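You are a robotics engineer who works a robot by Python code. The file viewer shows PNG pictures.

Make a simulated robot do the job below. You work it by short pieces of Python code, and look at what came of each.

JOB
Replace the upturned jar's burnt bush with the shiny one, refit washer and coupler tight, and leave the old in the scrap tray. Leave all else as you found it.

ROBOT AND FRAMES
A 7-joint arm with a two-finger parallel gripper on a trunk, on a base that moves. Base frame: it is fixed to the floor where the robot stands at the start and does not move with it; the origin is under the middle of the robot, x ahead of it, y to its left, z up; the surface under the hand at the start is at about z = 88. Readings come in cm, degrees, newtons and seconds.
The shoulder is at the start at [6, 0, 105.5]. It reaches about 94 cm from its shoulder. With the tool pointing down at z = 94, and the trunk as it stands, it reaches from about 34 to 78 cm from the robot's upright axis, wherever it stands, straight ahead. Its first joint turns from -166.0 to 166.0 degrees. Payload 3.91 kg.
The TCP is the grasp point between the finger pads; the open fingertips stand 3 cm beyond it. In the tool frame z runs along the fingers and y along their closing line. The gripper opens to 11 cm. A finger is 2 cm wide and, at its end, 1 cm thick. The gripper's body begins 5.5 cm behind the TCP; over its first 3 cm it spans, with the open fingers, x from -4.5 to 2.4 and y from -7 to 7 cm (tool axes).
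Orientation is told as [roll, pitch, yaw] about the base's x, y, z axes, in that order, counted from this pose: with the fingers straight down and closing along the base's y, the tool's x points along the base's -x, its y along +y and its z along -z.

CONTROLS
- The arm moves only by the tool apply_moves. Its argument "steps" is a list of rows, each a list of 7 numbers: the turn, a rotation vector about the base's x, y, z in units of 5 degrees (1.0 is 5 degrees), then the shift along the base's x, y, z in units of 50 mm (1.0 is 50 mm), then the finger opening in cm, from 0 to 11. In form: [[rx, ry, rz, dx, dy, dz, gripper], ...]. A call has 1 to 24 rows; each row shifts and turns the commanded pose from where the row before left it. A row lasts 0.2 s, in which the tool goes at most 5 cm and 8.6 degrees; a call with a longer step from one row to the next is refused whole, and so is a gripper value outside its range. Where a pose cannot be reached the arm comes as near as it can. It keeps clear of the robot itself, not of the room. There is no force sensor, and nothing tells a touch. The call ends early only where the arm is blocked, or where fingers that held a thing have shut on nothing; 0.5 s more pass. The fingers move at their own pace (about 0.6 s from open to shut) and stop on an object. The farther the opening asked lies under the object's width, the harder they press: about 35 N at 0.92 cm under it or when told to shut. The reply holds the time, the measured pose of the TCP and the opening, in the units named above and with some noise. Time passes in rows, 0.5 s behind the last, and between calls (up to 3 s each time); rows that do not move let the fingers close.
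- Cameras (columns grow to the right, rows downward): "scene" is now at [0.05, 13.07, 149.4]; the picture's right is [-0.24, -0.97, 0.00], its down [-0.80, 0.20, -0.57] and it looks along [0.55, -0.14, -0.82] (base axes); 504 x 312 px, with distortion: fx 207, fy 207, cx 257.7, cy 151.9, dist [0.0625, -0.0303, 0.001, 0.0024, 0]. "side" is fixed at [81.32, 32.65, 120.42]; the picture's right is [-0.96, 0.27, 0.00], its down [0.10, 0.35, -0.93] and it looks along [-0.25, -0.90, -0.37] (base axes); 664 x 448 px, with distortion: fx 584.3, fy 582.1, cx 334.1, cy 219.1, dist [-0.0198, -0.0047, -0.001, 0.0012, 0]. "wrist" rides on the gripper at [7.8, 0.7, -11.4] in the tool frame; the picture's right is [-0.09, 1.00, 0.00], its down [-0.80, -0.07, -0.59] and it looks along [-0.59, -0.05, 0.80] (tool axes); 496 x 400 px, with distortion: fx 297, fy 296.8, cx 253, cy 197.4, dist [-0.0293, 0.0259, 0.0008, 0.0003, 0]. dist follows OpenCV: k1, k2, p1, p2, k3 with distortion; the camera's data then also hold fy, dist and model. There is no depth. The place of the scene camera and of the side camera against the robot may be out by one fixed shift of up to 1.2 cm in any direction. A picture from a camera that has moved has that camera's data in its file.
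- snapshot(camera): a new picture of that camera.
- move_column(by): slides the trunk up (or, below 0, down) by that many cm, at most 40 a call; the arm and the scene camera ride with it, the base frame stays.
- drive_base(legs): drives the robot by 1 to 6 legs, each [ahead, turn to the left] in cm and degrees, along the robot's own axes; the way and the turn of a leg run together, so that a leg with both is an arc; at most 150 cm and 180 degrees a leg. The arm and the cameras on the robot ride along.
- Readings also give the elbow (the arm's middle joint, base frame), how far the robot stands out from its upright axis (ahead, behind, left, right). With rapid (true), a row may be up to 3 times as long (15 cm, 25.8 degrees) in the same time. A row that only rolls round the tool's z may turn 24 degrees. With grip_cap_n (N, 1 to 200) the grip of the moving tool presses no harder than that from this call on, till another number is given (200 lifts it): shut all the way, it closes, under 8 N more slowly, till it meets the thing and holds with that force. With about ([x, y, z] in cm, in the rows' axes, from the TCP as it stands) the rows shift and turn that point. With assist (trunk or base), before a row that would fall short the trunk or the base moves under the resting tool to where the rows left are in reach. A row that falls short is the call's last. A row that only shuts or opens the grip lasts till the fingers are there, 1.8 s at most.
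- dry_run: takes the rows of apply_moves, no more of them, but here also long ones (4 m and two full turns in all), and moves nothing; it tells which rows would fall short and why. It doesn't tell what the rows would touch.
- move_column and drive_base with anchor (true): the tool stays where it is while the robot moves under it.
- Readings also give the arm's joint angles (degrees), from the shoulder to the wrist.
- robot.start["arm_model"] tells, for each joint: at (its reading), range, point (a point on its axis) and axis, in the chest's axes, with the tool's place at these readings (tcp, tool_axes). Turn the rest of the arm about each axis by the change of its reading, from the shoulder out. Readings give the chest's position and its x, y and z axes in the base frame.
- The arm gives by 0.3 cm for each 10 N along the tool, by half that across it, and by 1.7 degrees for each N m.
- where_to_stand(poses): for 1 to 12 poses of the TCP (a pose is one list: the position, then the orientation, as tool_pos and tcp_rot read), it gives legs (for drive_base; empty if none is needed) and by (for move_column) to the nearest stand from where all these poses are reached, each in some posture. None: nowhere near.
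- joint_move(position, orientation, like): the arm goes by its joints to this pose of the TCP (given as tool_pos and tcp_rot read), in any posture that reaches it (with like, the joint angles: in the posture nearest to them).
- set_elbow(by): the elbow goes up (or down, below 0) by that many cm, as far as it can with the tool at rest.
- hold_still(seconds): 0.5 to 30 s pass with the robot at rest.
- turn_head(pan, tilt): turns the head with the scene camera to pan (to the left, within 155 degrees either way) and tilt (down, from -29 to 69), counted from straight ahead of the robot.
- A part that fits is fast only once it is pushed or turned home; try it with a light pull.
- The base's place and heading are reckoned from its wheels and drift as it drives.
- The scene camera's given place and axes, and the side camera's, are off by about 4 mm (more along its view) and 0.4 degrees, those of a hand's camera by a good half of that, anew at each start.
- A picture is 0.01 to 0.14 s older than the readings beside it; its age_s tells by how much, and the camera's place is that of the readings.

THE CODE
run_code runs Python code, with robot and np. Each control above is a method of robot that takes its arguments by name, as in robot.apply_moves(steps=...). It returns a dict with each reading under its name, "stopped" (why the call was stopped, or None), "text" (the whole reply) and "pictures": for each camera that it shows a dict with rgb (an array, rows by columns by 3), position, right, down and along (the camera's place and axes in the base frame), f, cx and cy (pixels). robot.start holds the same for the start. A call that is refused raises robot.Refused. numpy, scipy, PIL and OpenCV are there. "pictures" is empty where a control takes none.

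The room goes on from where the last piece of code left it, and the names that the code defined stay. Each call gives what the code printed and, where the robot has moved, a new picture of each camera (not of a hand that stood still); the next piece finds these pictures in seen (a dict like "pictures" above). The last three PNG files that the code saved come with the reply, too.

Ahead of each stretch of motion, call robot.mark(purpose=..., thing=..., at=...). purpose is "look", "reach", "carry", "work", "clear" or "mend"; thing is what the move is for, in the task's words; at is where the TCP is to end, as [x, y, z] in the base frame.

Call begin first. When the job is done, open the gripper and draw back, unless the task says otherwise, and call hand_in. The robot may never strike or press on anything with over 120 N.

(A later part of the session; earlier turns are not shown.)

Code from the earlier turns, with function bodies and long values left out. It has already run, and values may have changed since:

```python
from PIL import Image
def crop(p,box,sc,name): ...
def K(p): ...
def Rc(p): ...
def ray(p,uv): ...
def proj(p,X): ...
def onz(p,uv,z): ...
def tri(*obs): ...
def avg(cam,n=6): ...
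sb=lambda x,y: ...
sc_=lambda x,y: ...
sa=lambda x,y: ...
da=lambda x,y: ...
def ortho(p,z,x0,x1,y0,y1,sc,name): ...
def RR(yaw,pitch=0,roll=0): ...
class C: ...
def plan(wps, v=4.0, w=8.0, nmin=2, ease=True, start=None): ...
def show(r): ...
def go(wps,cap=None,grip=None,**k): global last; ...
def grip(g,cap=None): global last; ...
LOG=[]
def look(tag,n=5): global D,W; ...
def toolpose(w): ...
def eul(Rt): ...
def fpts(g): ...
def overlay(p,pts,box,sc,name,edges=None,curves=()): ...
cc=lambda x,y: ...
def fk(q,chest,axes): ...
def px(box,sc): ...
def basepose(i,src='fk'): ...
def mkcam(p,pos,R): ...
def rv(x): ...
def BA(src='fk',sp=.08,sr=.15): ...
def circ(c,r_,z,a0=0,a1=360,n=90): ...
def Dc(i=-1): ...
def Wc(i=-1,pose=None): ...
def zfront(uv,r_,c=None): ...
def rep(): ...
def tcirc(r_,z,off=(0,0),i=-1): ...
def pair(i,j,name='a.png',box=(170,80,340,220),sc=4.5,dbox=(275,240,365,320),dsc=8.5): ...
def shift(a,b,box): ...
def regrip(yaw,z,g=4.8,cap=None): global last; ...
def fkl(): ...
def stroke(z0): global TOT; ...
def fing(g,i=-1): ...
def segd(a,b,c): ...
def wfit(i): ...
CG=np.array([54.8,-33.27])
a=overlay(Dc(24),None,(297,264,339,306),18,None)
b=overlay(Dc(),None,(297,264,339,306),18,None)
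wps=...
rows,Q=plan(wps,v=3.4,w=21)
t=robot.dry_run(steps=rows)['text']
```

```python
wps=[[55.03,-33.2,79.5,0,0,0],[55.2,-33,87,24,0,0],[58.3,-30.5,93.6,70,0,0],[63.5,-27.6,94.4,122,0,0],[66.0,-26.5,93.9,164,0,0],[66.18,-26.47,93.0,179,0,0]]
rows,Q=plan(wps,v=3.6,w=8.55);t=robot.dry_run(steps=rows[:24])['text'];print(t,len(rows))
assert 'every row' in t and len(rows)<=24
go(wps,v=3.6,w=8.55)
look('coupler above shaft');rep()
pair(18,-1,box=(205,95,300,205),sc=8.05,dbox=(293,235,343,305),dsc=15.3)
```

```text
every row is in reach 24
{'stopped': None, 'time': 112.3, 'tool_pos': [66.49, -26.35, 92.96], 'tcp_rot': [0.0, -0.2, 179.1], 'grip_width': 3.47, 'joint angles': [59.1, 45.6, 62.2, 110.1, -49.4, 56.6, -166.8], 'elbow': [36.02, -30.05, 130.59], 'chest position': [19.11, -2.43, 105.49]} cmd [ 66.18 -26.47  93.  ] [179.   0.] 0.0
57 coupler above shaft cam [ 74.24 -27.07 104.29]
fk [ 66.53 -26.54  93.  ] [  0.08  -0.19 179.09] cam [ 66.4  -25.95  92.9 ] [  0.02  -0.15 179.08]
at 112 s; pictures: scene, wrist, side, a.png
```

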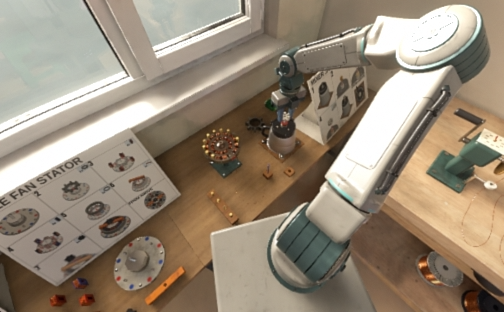

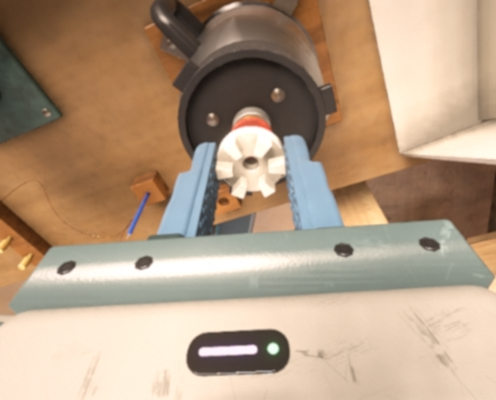

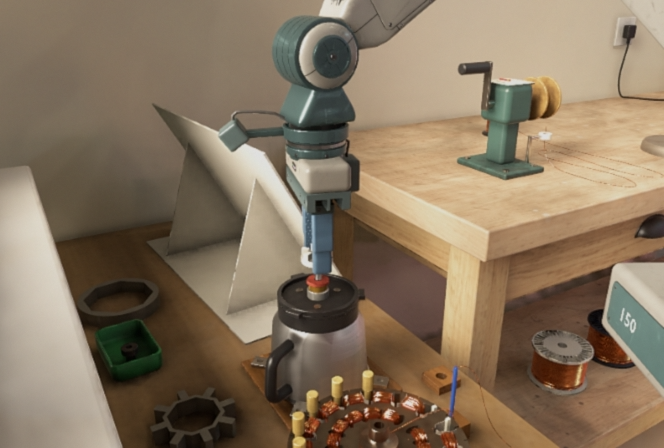

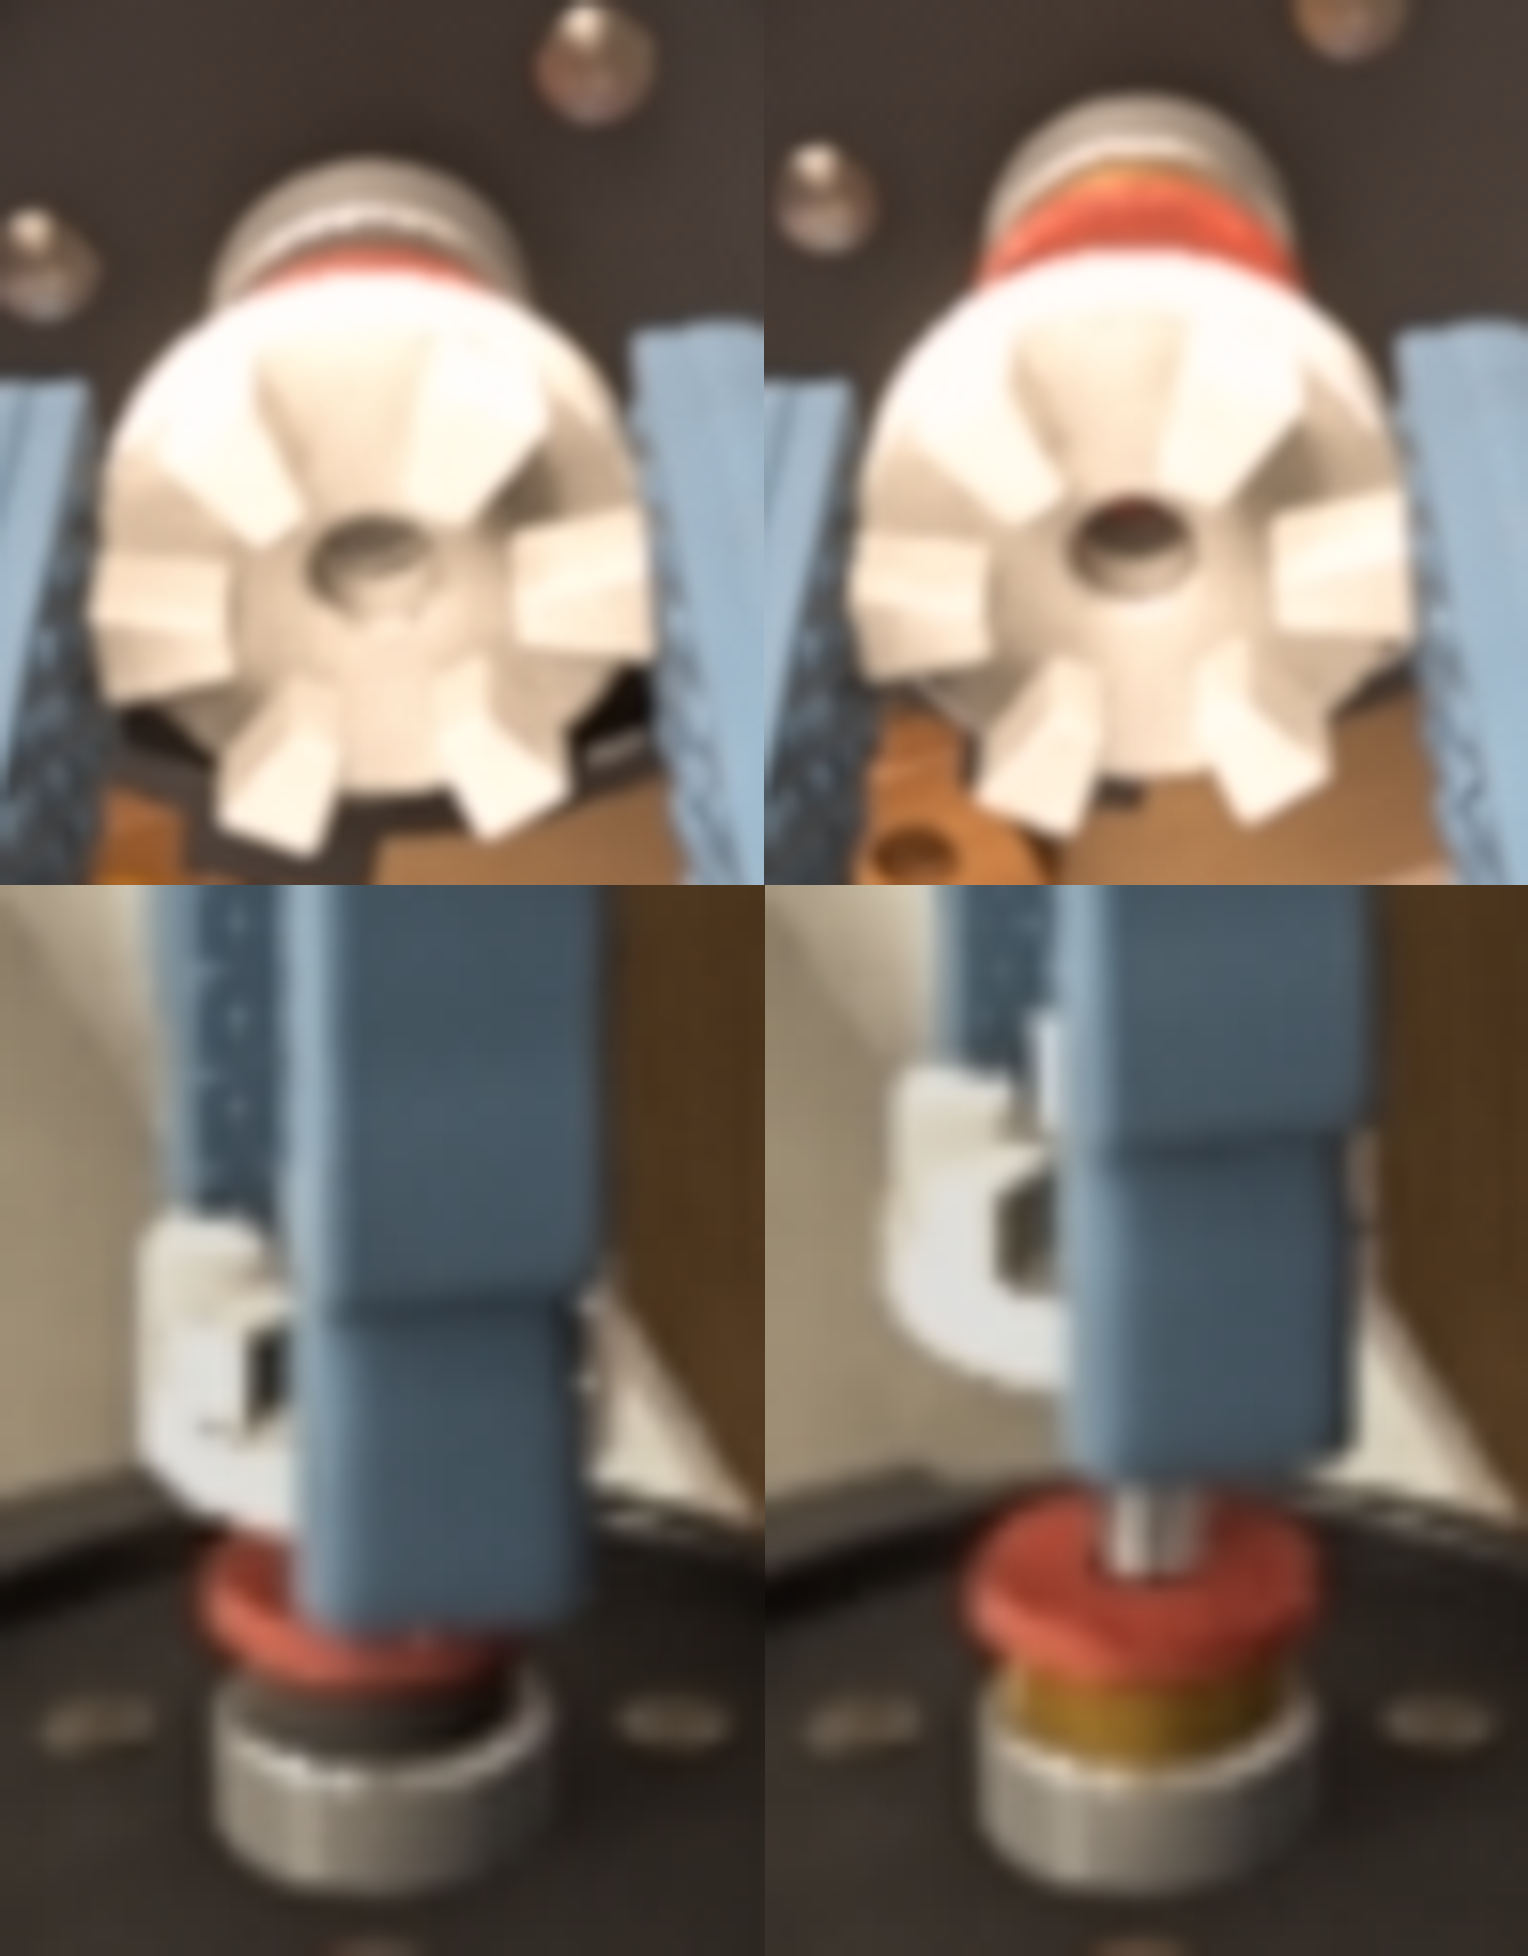

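```python
go([[66.07,-26.52,92.52,179,0,0]],v=.5)
look('coupler at tip');rep()
pair(18,-1,box=(205,95,300,205),sc=8.05,dbox=(293,235,343,305),dsc=15.3)
print(shift(LOG[18]['D'],D,(299,251,311,271)),shift(LOG[57]['D'],D,(298,243,335,270)))
```

```text
{'stopped': None, 'time': 113.2, 'tool_pos': [66.38, -26.56, 92.54], 'tcp_rot': [0.0, -0.2, 179.0], 'grip_width': 3.47, 'joint angles': [59.1, 45.9, 61.7, 110.4, -49.8, 56.0, -166.6], 'elbow': [36.24, -30.28, 130.71], 'chest position': [19.1, -2.42, 105.49]} cmd [ 66.07 -26.52  92.52] [179.   0.] 0.0
58 coupler at tip cam [ 74.03 -27.24 103.9 ]
fk [ 66.37 -26.66  92.51] [  0.01  -0.18 178.96] cam [ 66.19 -26.12  92.51] [  0.04  -0.15 179.06]
(array([-0.01, -6.21]), 0.971) (array([0.77, 3.13]), 0.99)
at 113 s; pictures: scene, wrist, side, a.png
```

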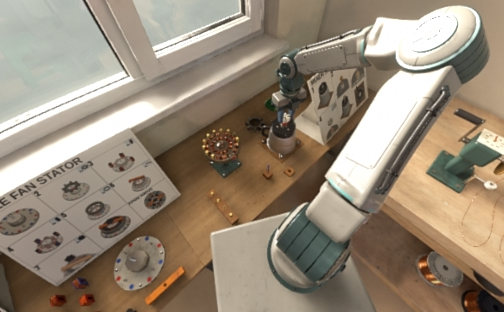

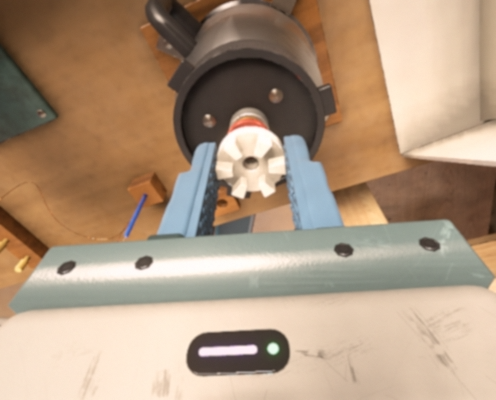

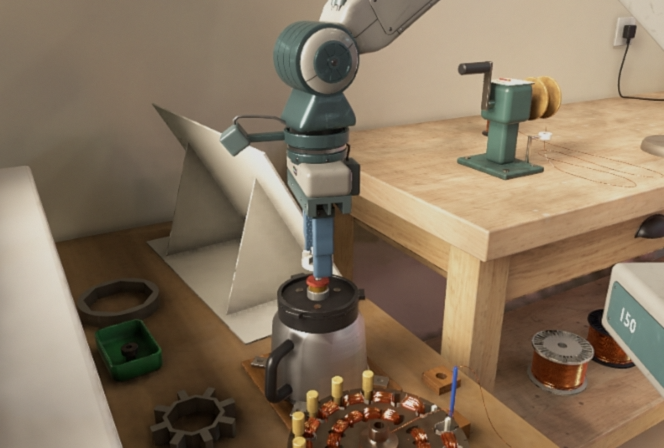

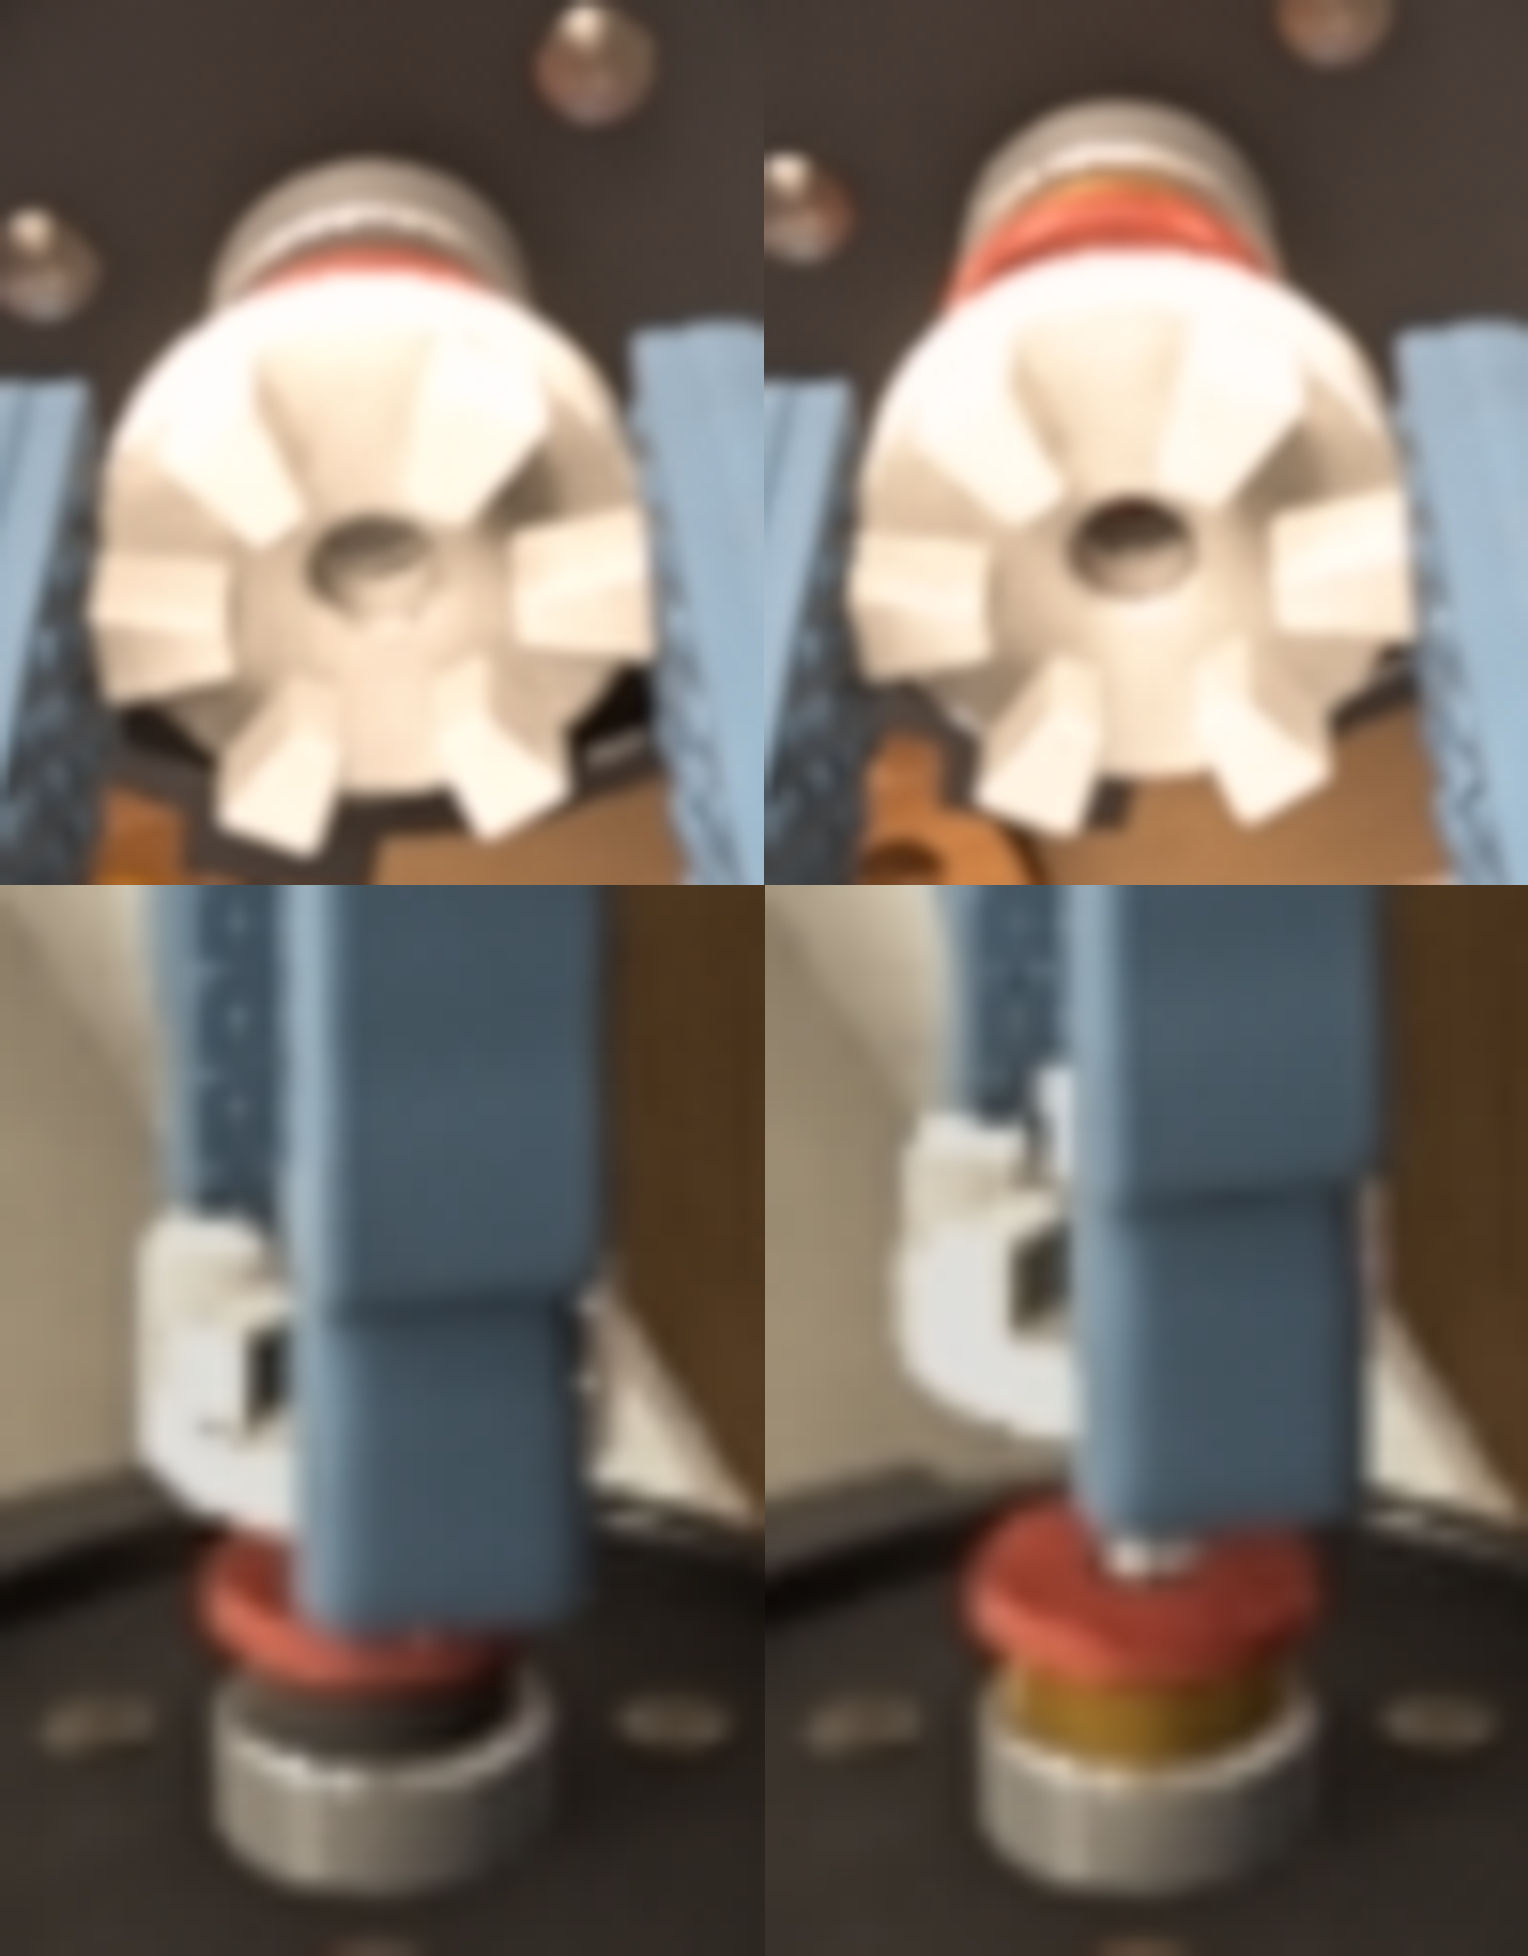

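```python
go([[66.10,-26.43,92.43,179,0,0]],nmin=1)
look('coupler at tip2');rep()
pair(18,-1,box=(205,95,300,205),sc=8.05,dbox=(293,235,343,305),dsc=15.3)
print(shift(LOG[18]['D'],D,(299,251,311,271)),shift(LOG[58]['D'],D,(298,246,335,273)),shift(LOG[58]['W'],W,(228,100,272,124)))
```

```text
{'stopped': None, 'time': 113.8, 'tool_pos': [66.28, -26.59, 92.43], 'tcp_rot': [0.0, -0.2, 179.0], 'grip_width': 3.47, 'joint angles': [59.0, 45.9, 61.6, 110.5, -49.9, 55.9, -166.4], 'elbow': [36.24, -30.17, 130.64], 'chest position': [19.1, -2.43, 105.49]} cmd [ 66.1  -26.43  92.43] [179.   0.] 0.0
59 coupler at tip2 cam [ 74.11 -27.17 103.73]
fk [ 66.35 -26.62  92.43] [  0.06  -0.2  178.91] cam [ 66.28 -26.04  92.33] [  0.07  -0.11 178.92]
(array([ 0.47, -4.89]), 0.969) (array([0.58, 1.21]), 0.989) (array([1.88, 0.09]), 0.998)
at 114 s; pictures: scene, wrist, side, a.png
```

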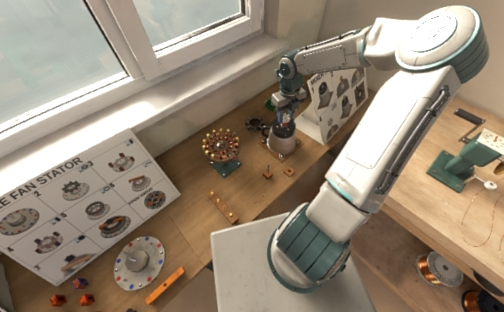

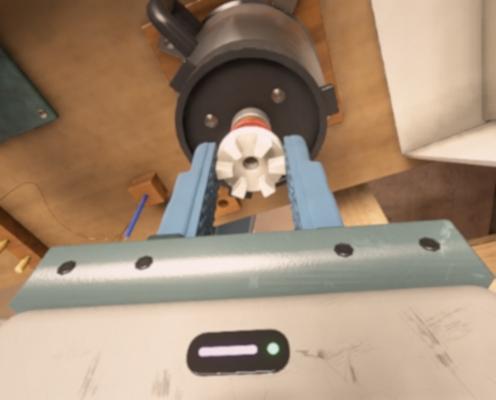

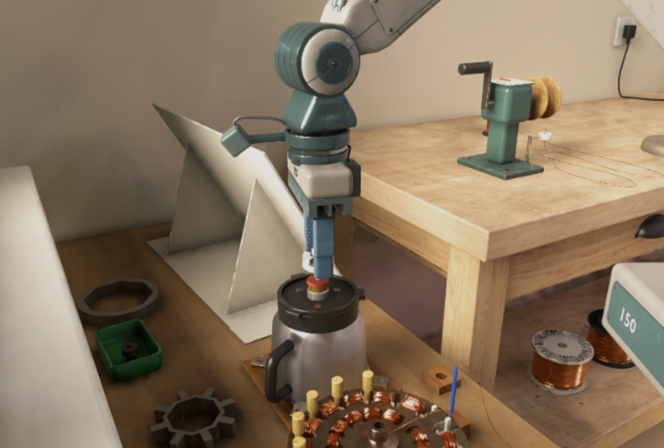

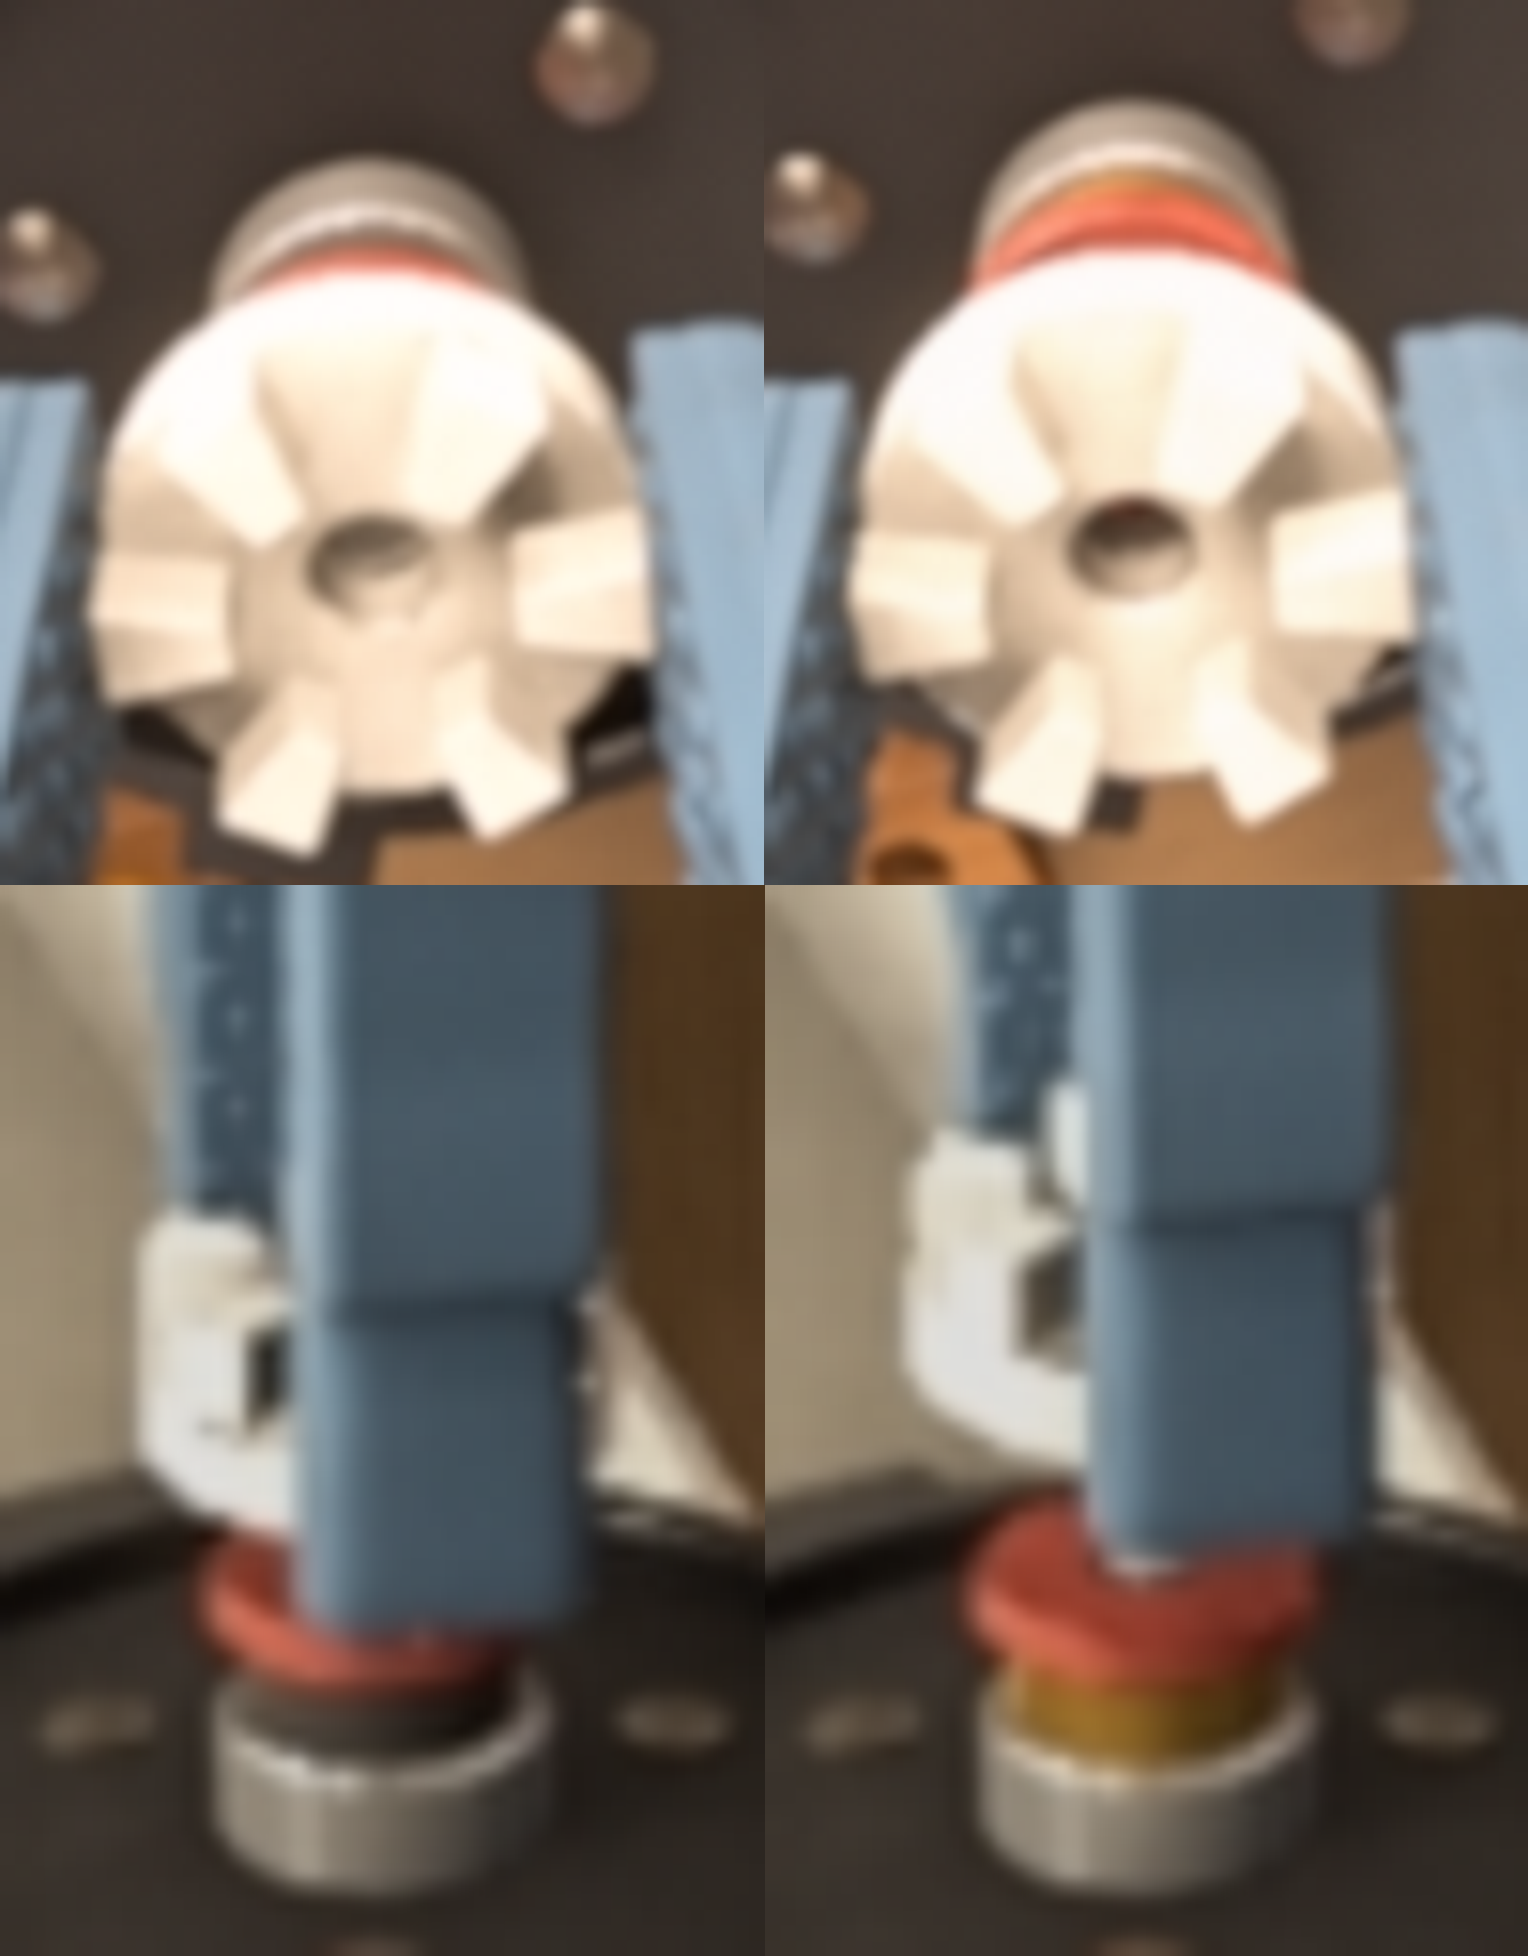

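```python
go([[66.155,-26.43,92.36,179,0,0],[66.16,-26.43,91.6,179,0,0]],v=.25)
look('coupler on shaft');rep()
pair(18,-1,box=(205,95,300,205),sc=8.05,dbox=(293,235,343,305),dsc=15.3)
print(shift(LOG[18]['D'],D,(299,251,311,271)),shift(LOG[59]['D'],D,(298,246,335,273)),shift(LOG[59]['W'],W,(222,135,283,195)))
```

```text
{'stopped': None, 'time': 114.9, 'tool_pos': [66.31, -26.45, 91.81], 'tcp_rot': [0.0, -0.2, 179.0], 'grip_width': 3.46, 'joint angles': [58.5, 46.6, 60.9, 110.6, -50.6, 55.3, -166.0], 'elbow': [36.32, -30.42, 130.24], 'chest position': [19.06, -2.42, 105.51]} cmd [ 66.16 -26.43  91.6 ] [179.   0.] 0.0
60 coupler on shaft cam [ 74.18 -27.01 103.14]
fk [ 66.36 -26.59  91.73] [ -0.06  -0.23 178.97] cam [ 66.34 -25.86  91.75] [ -0.1   -0.16 179.04]
(array([0.07, 0.08]), 0.985) (array([-0.43,  4.38]), 0.946) (array([ 0.1 , -0.36]), 0.973)
at 115 s; pictures: scene, wrist, side, a.png
```

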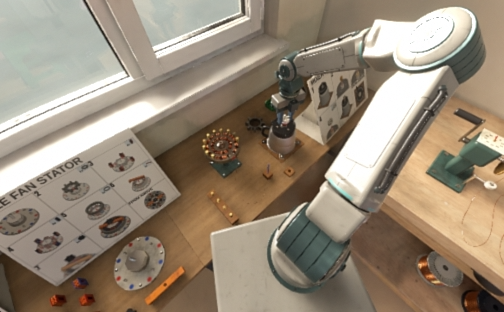

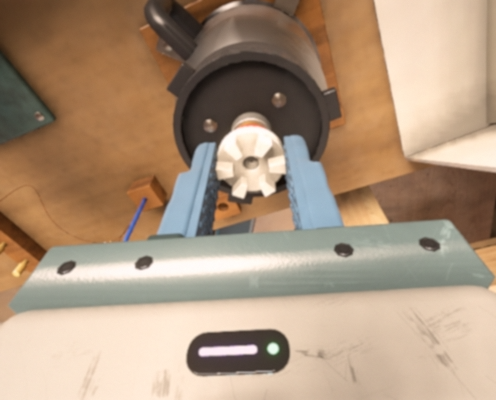

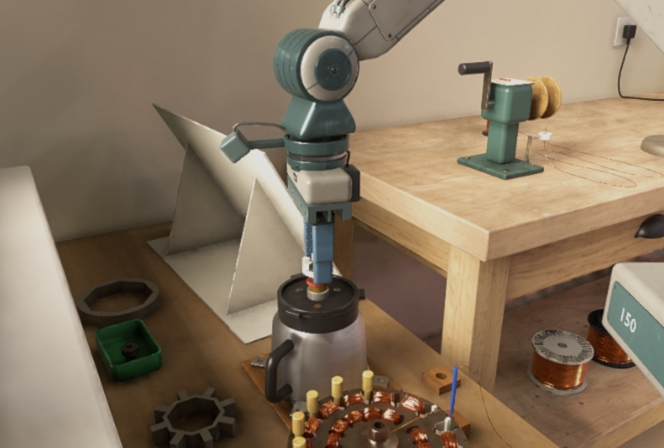

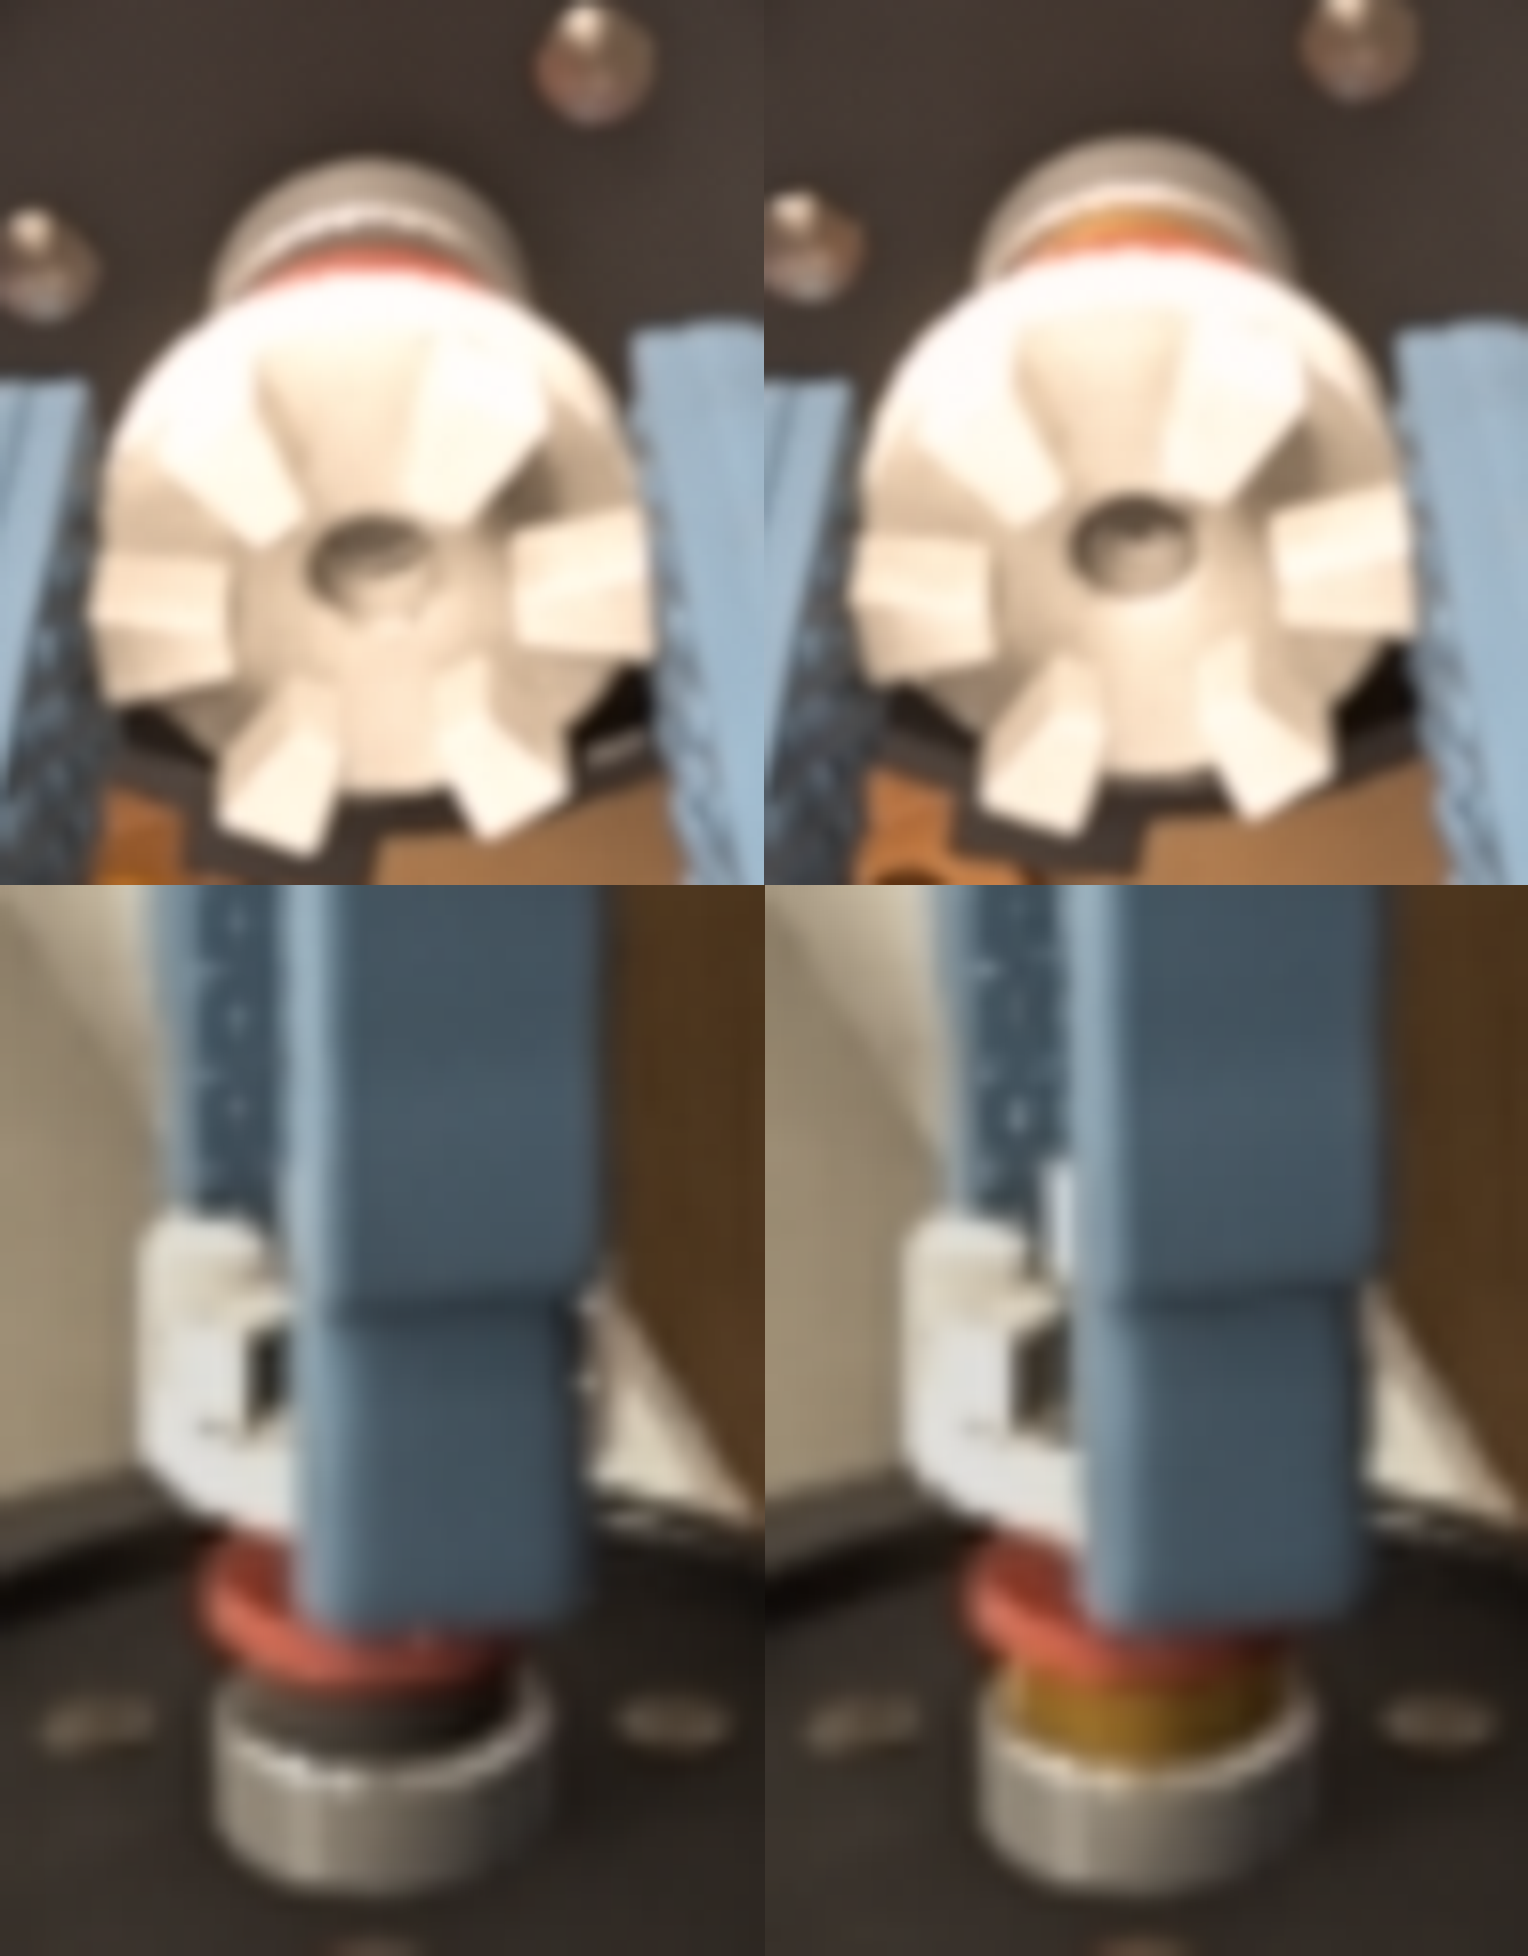

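```python
robot.mark(purpose='work',thing='coupler',at=[66.36,-26.5,91.3])
SX=np.array([66.19,-26.44])
go([[*SX,91.45,-181,0,0]],w=22)
look('in360');rep()
print('vs 18',shift(LOG[18]['D'],D,(299,251,311,271)),'vs 15',shift(LOG[15]['D'],D,(299,252,311,272)),'in grip',shift(LOG[60]['W'],W,(222,135,283,195)))
pair(15,-1,box=(205,95,300,205),sc=8.05,dbox=(293,235,343,305),dsc=15.3)
```

```text
{'stopped': None, 'time': 118.9, 'tool_pos': [66.25, -26.42, 91.68], 'tcp_rot': [0.1, 0.0, 179.4], 'grip_width': 3.46, 'joint angles': [-5.1, 31.7, -24.4, 110.8, 19.1, 41.4, 135.7], 'elbow': [46.89, -9.01, 136.34], 'chest position': [18.87, -2.29, 105.51]} cmd [ 66.19 -26.44  91.45] [-181.    0.] 0.0
61 in360 cam [ 74.16 -26.94 103.07]
fk [ 66.18 -26.47  91.7 ] [  0.09   0.03 179.32] cam [ 66.37 -25.85  91.64] [  0.05   0.14 179.26]
vs 18 (array([0.1 , 1.28]), 0.979) vs 15 (array([-0.  ,  0.32]), 0.985) in grip (array([-0.01, -0.02]), 0.983)
at 119 s; pictures: scene, wrist, side, a.png
```

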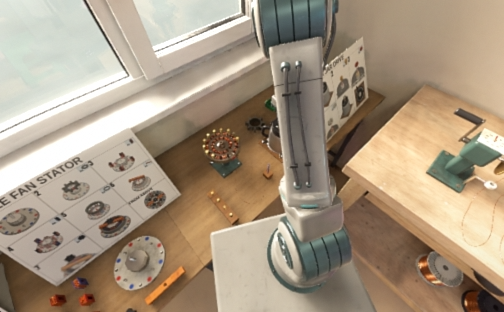

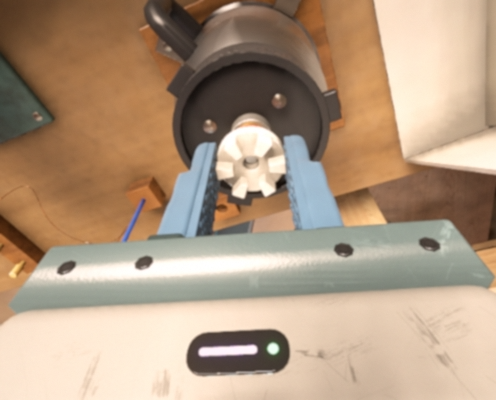

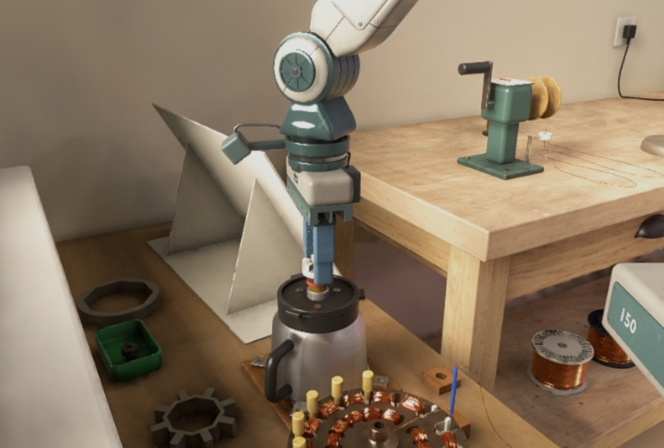

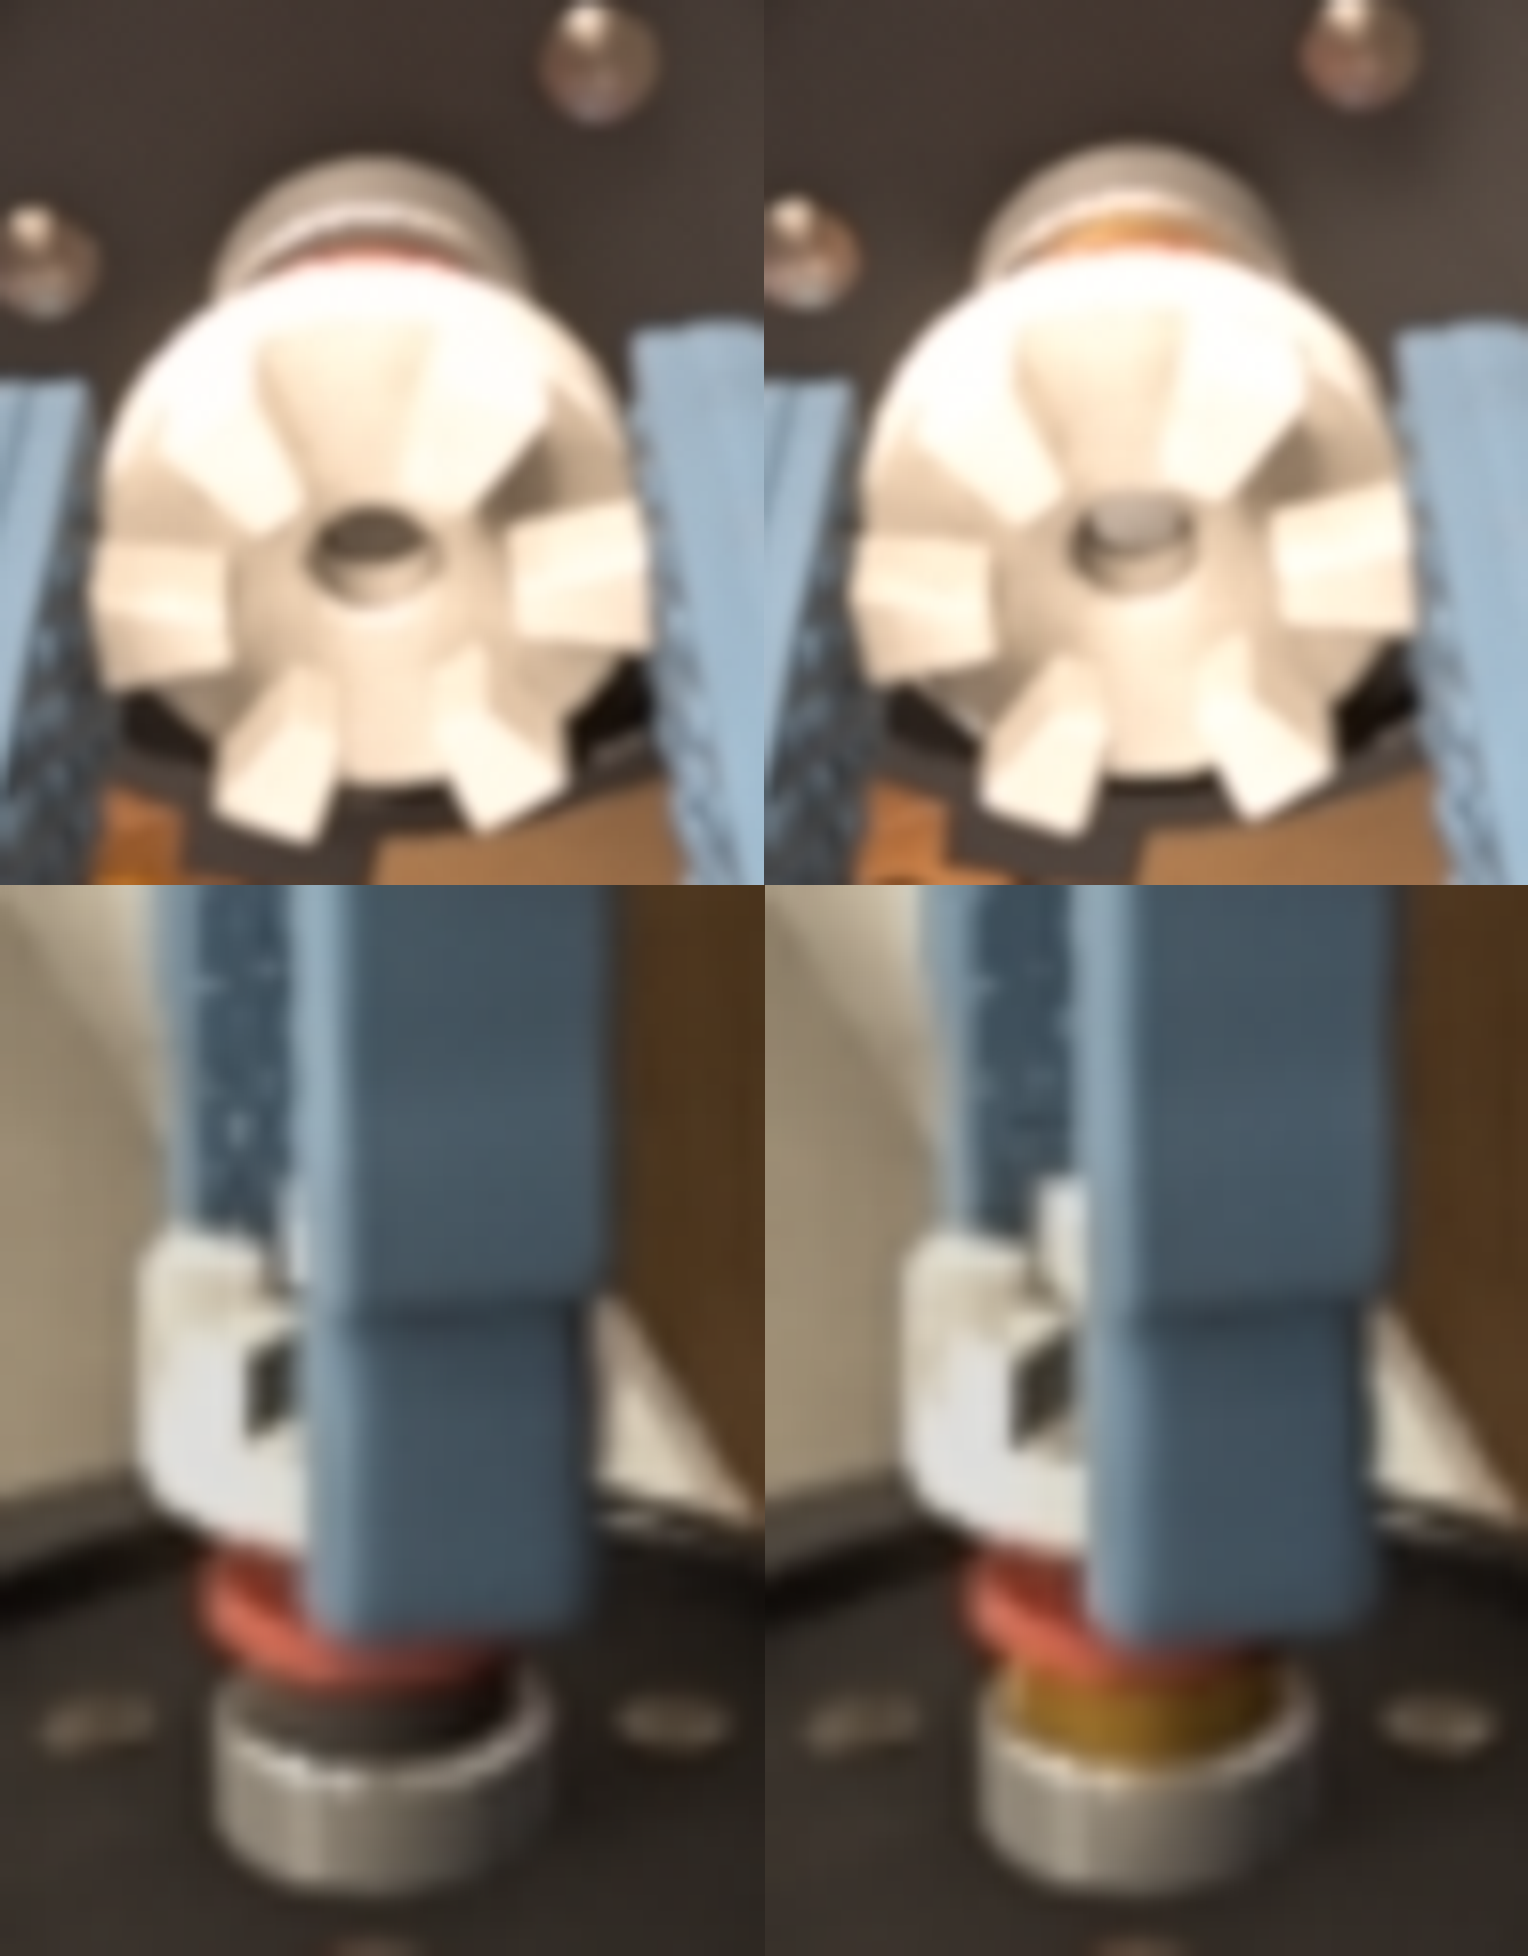

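```python
robot.mark(purpose='work',thing='coupler',at=[66.36,-26.5,91.4])
regrip(179,91.52)
look('regrip in1');rep()
a_=shift(LOG[15]['W'],W,(222,135,283,195));print('vs 15 wrist',a_,'body',shift(LOG[15]['D'],D,(290,175,355,222)),'coupler',shift(LOG[15]['D'],D,(299,252,311,272)))
if np.abs(a_[0]).max()<4.5:
    grip(0);look('g');ig=len(LOG)-1
    go([[*SX,91.33,-181,0,0]],w=23)
    look('in720');rep()
    print('vs 12',shift(LOG[12]['D'],D,(299,253,311,273)),'in grip',shift(LOG[ig]['W'],W,(222,135,283,195)))
pair(12,-1,box=(205,95,300,205),sc=8.05,dbox=(293,235,343,305),dsc=15.3)
```

```text
{'stopped': None, 'time': 123.4, 'tool_pos': [66.29, -26.48, 91.44], 'tcp_rot': [0.1, 0.1, 179.5], 'grip_width': 4.79, 'joint angles': [58.7, 47.1, 61.3, 111.1, -51.8, 54.9, -165.4], 'elbow': [36.2, -30.43, 130.33], 'chest position': [19.02, -2.39, 105.58]} cmd [ 66.19 -26.44  91.52] [179.   0.] 4.8
62 regrip in1 cam [ 73.97 -26.98 102.87]
fk [ 66.34 -26.4   91.47] [  0.08   0.15 179.46] cam [ 66.2  -25.92  91.42] [  0.09   0.26 179.38]
vs 15 wrist (array([0.73, 1.19]), 0.982) body (array([0.89, 2.07]), 0.996) coupler (array([-0.06,  0.25]), 0.993)
{'stopped': None, 'time': 123.9, 'tool_pos': [66.32, -26.51, 91.44], 'tcp_rot': [0.2, 0.1, 179.4], 'grip_width': 3.5, 'joint angles': [58.8, 47.0, 61.2, 111.2, -51.9, 54.8, -165.3], 'elbow': [36.2, -30.43, 130.33], 'chest position': [19.02, -2.39, 105.58]} cmd [ 66.19 -26.44  91.52] [179.   0.] 0
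63 g cam [ 73.92 -27.   102.85]
{'stopped': None, 'time': 127.9, 'tool_pos': [66.33, -26.56, 91.27], 'tcp_rot': [0.2, 0.1, 179.2], 'grip_width': 3.5, 'joint angles': [-5.3, 32.0, -24.6, 111.1, 19.5, 40.8, 135.5], 'elbow': [47.37, -8.93, 135.79], 'chest position': [18.98, -2.37, 105.52]} cmd [ 66.19 -26.44  91.33] [-181.    0.] 0.0
64 in720 cam [ 74.  -27.  102.7]
fk [ 66.23 -26.52  91.35] [  0.22   0.06 179.19] cam [ 66.22 -25.92  91.26] [  0.16   0.16 179.16]
vs 12 (array([0.14, 0.21]), 0.988) in grip (array([0.02, 0.01]), 0.971)
at 128 s; pictures: scene, wrist, side, a.png
```

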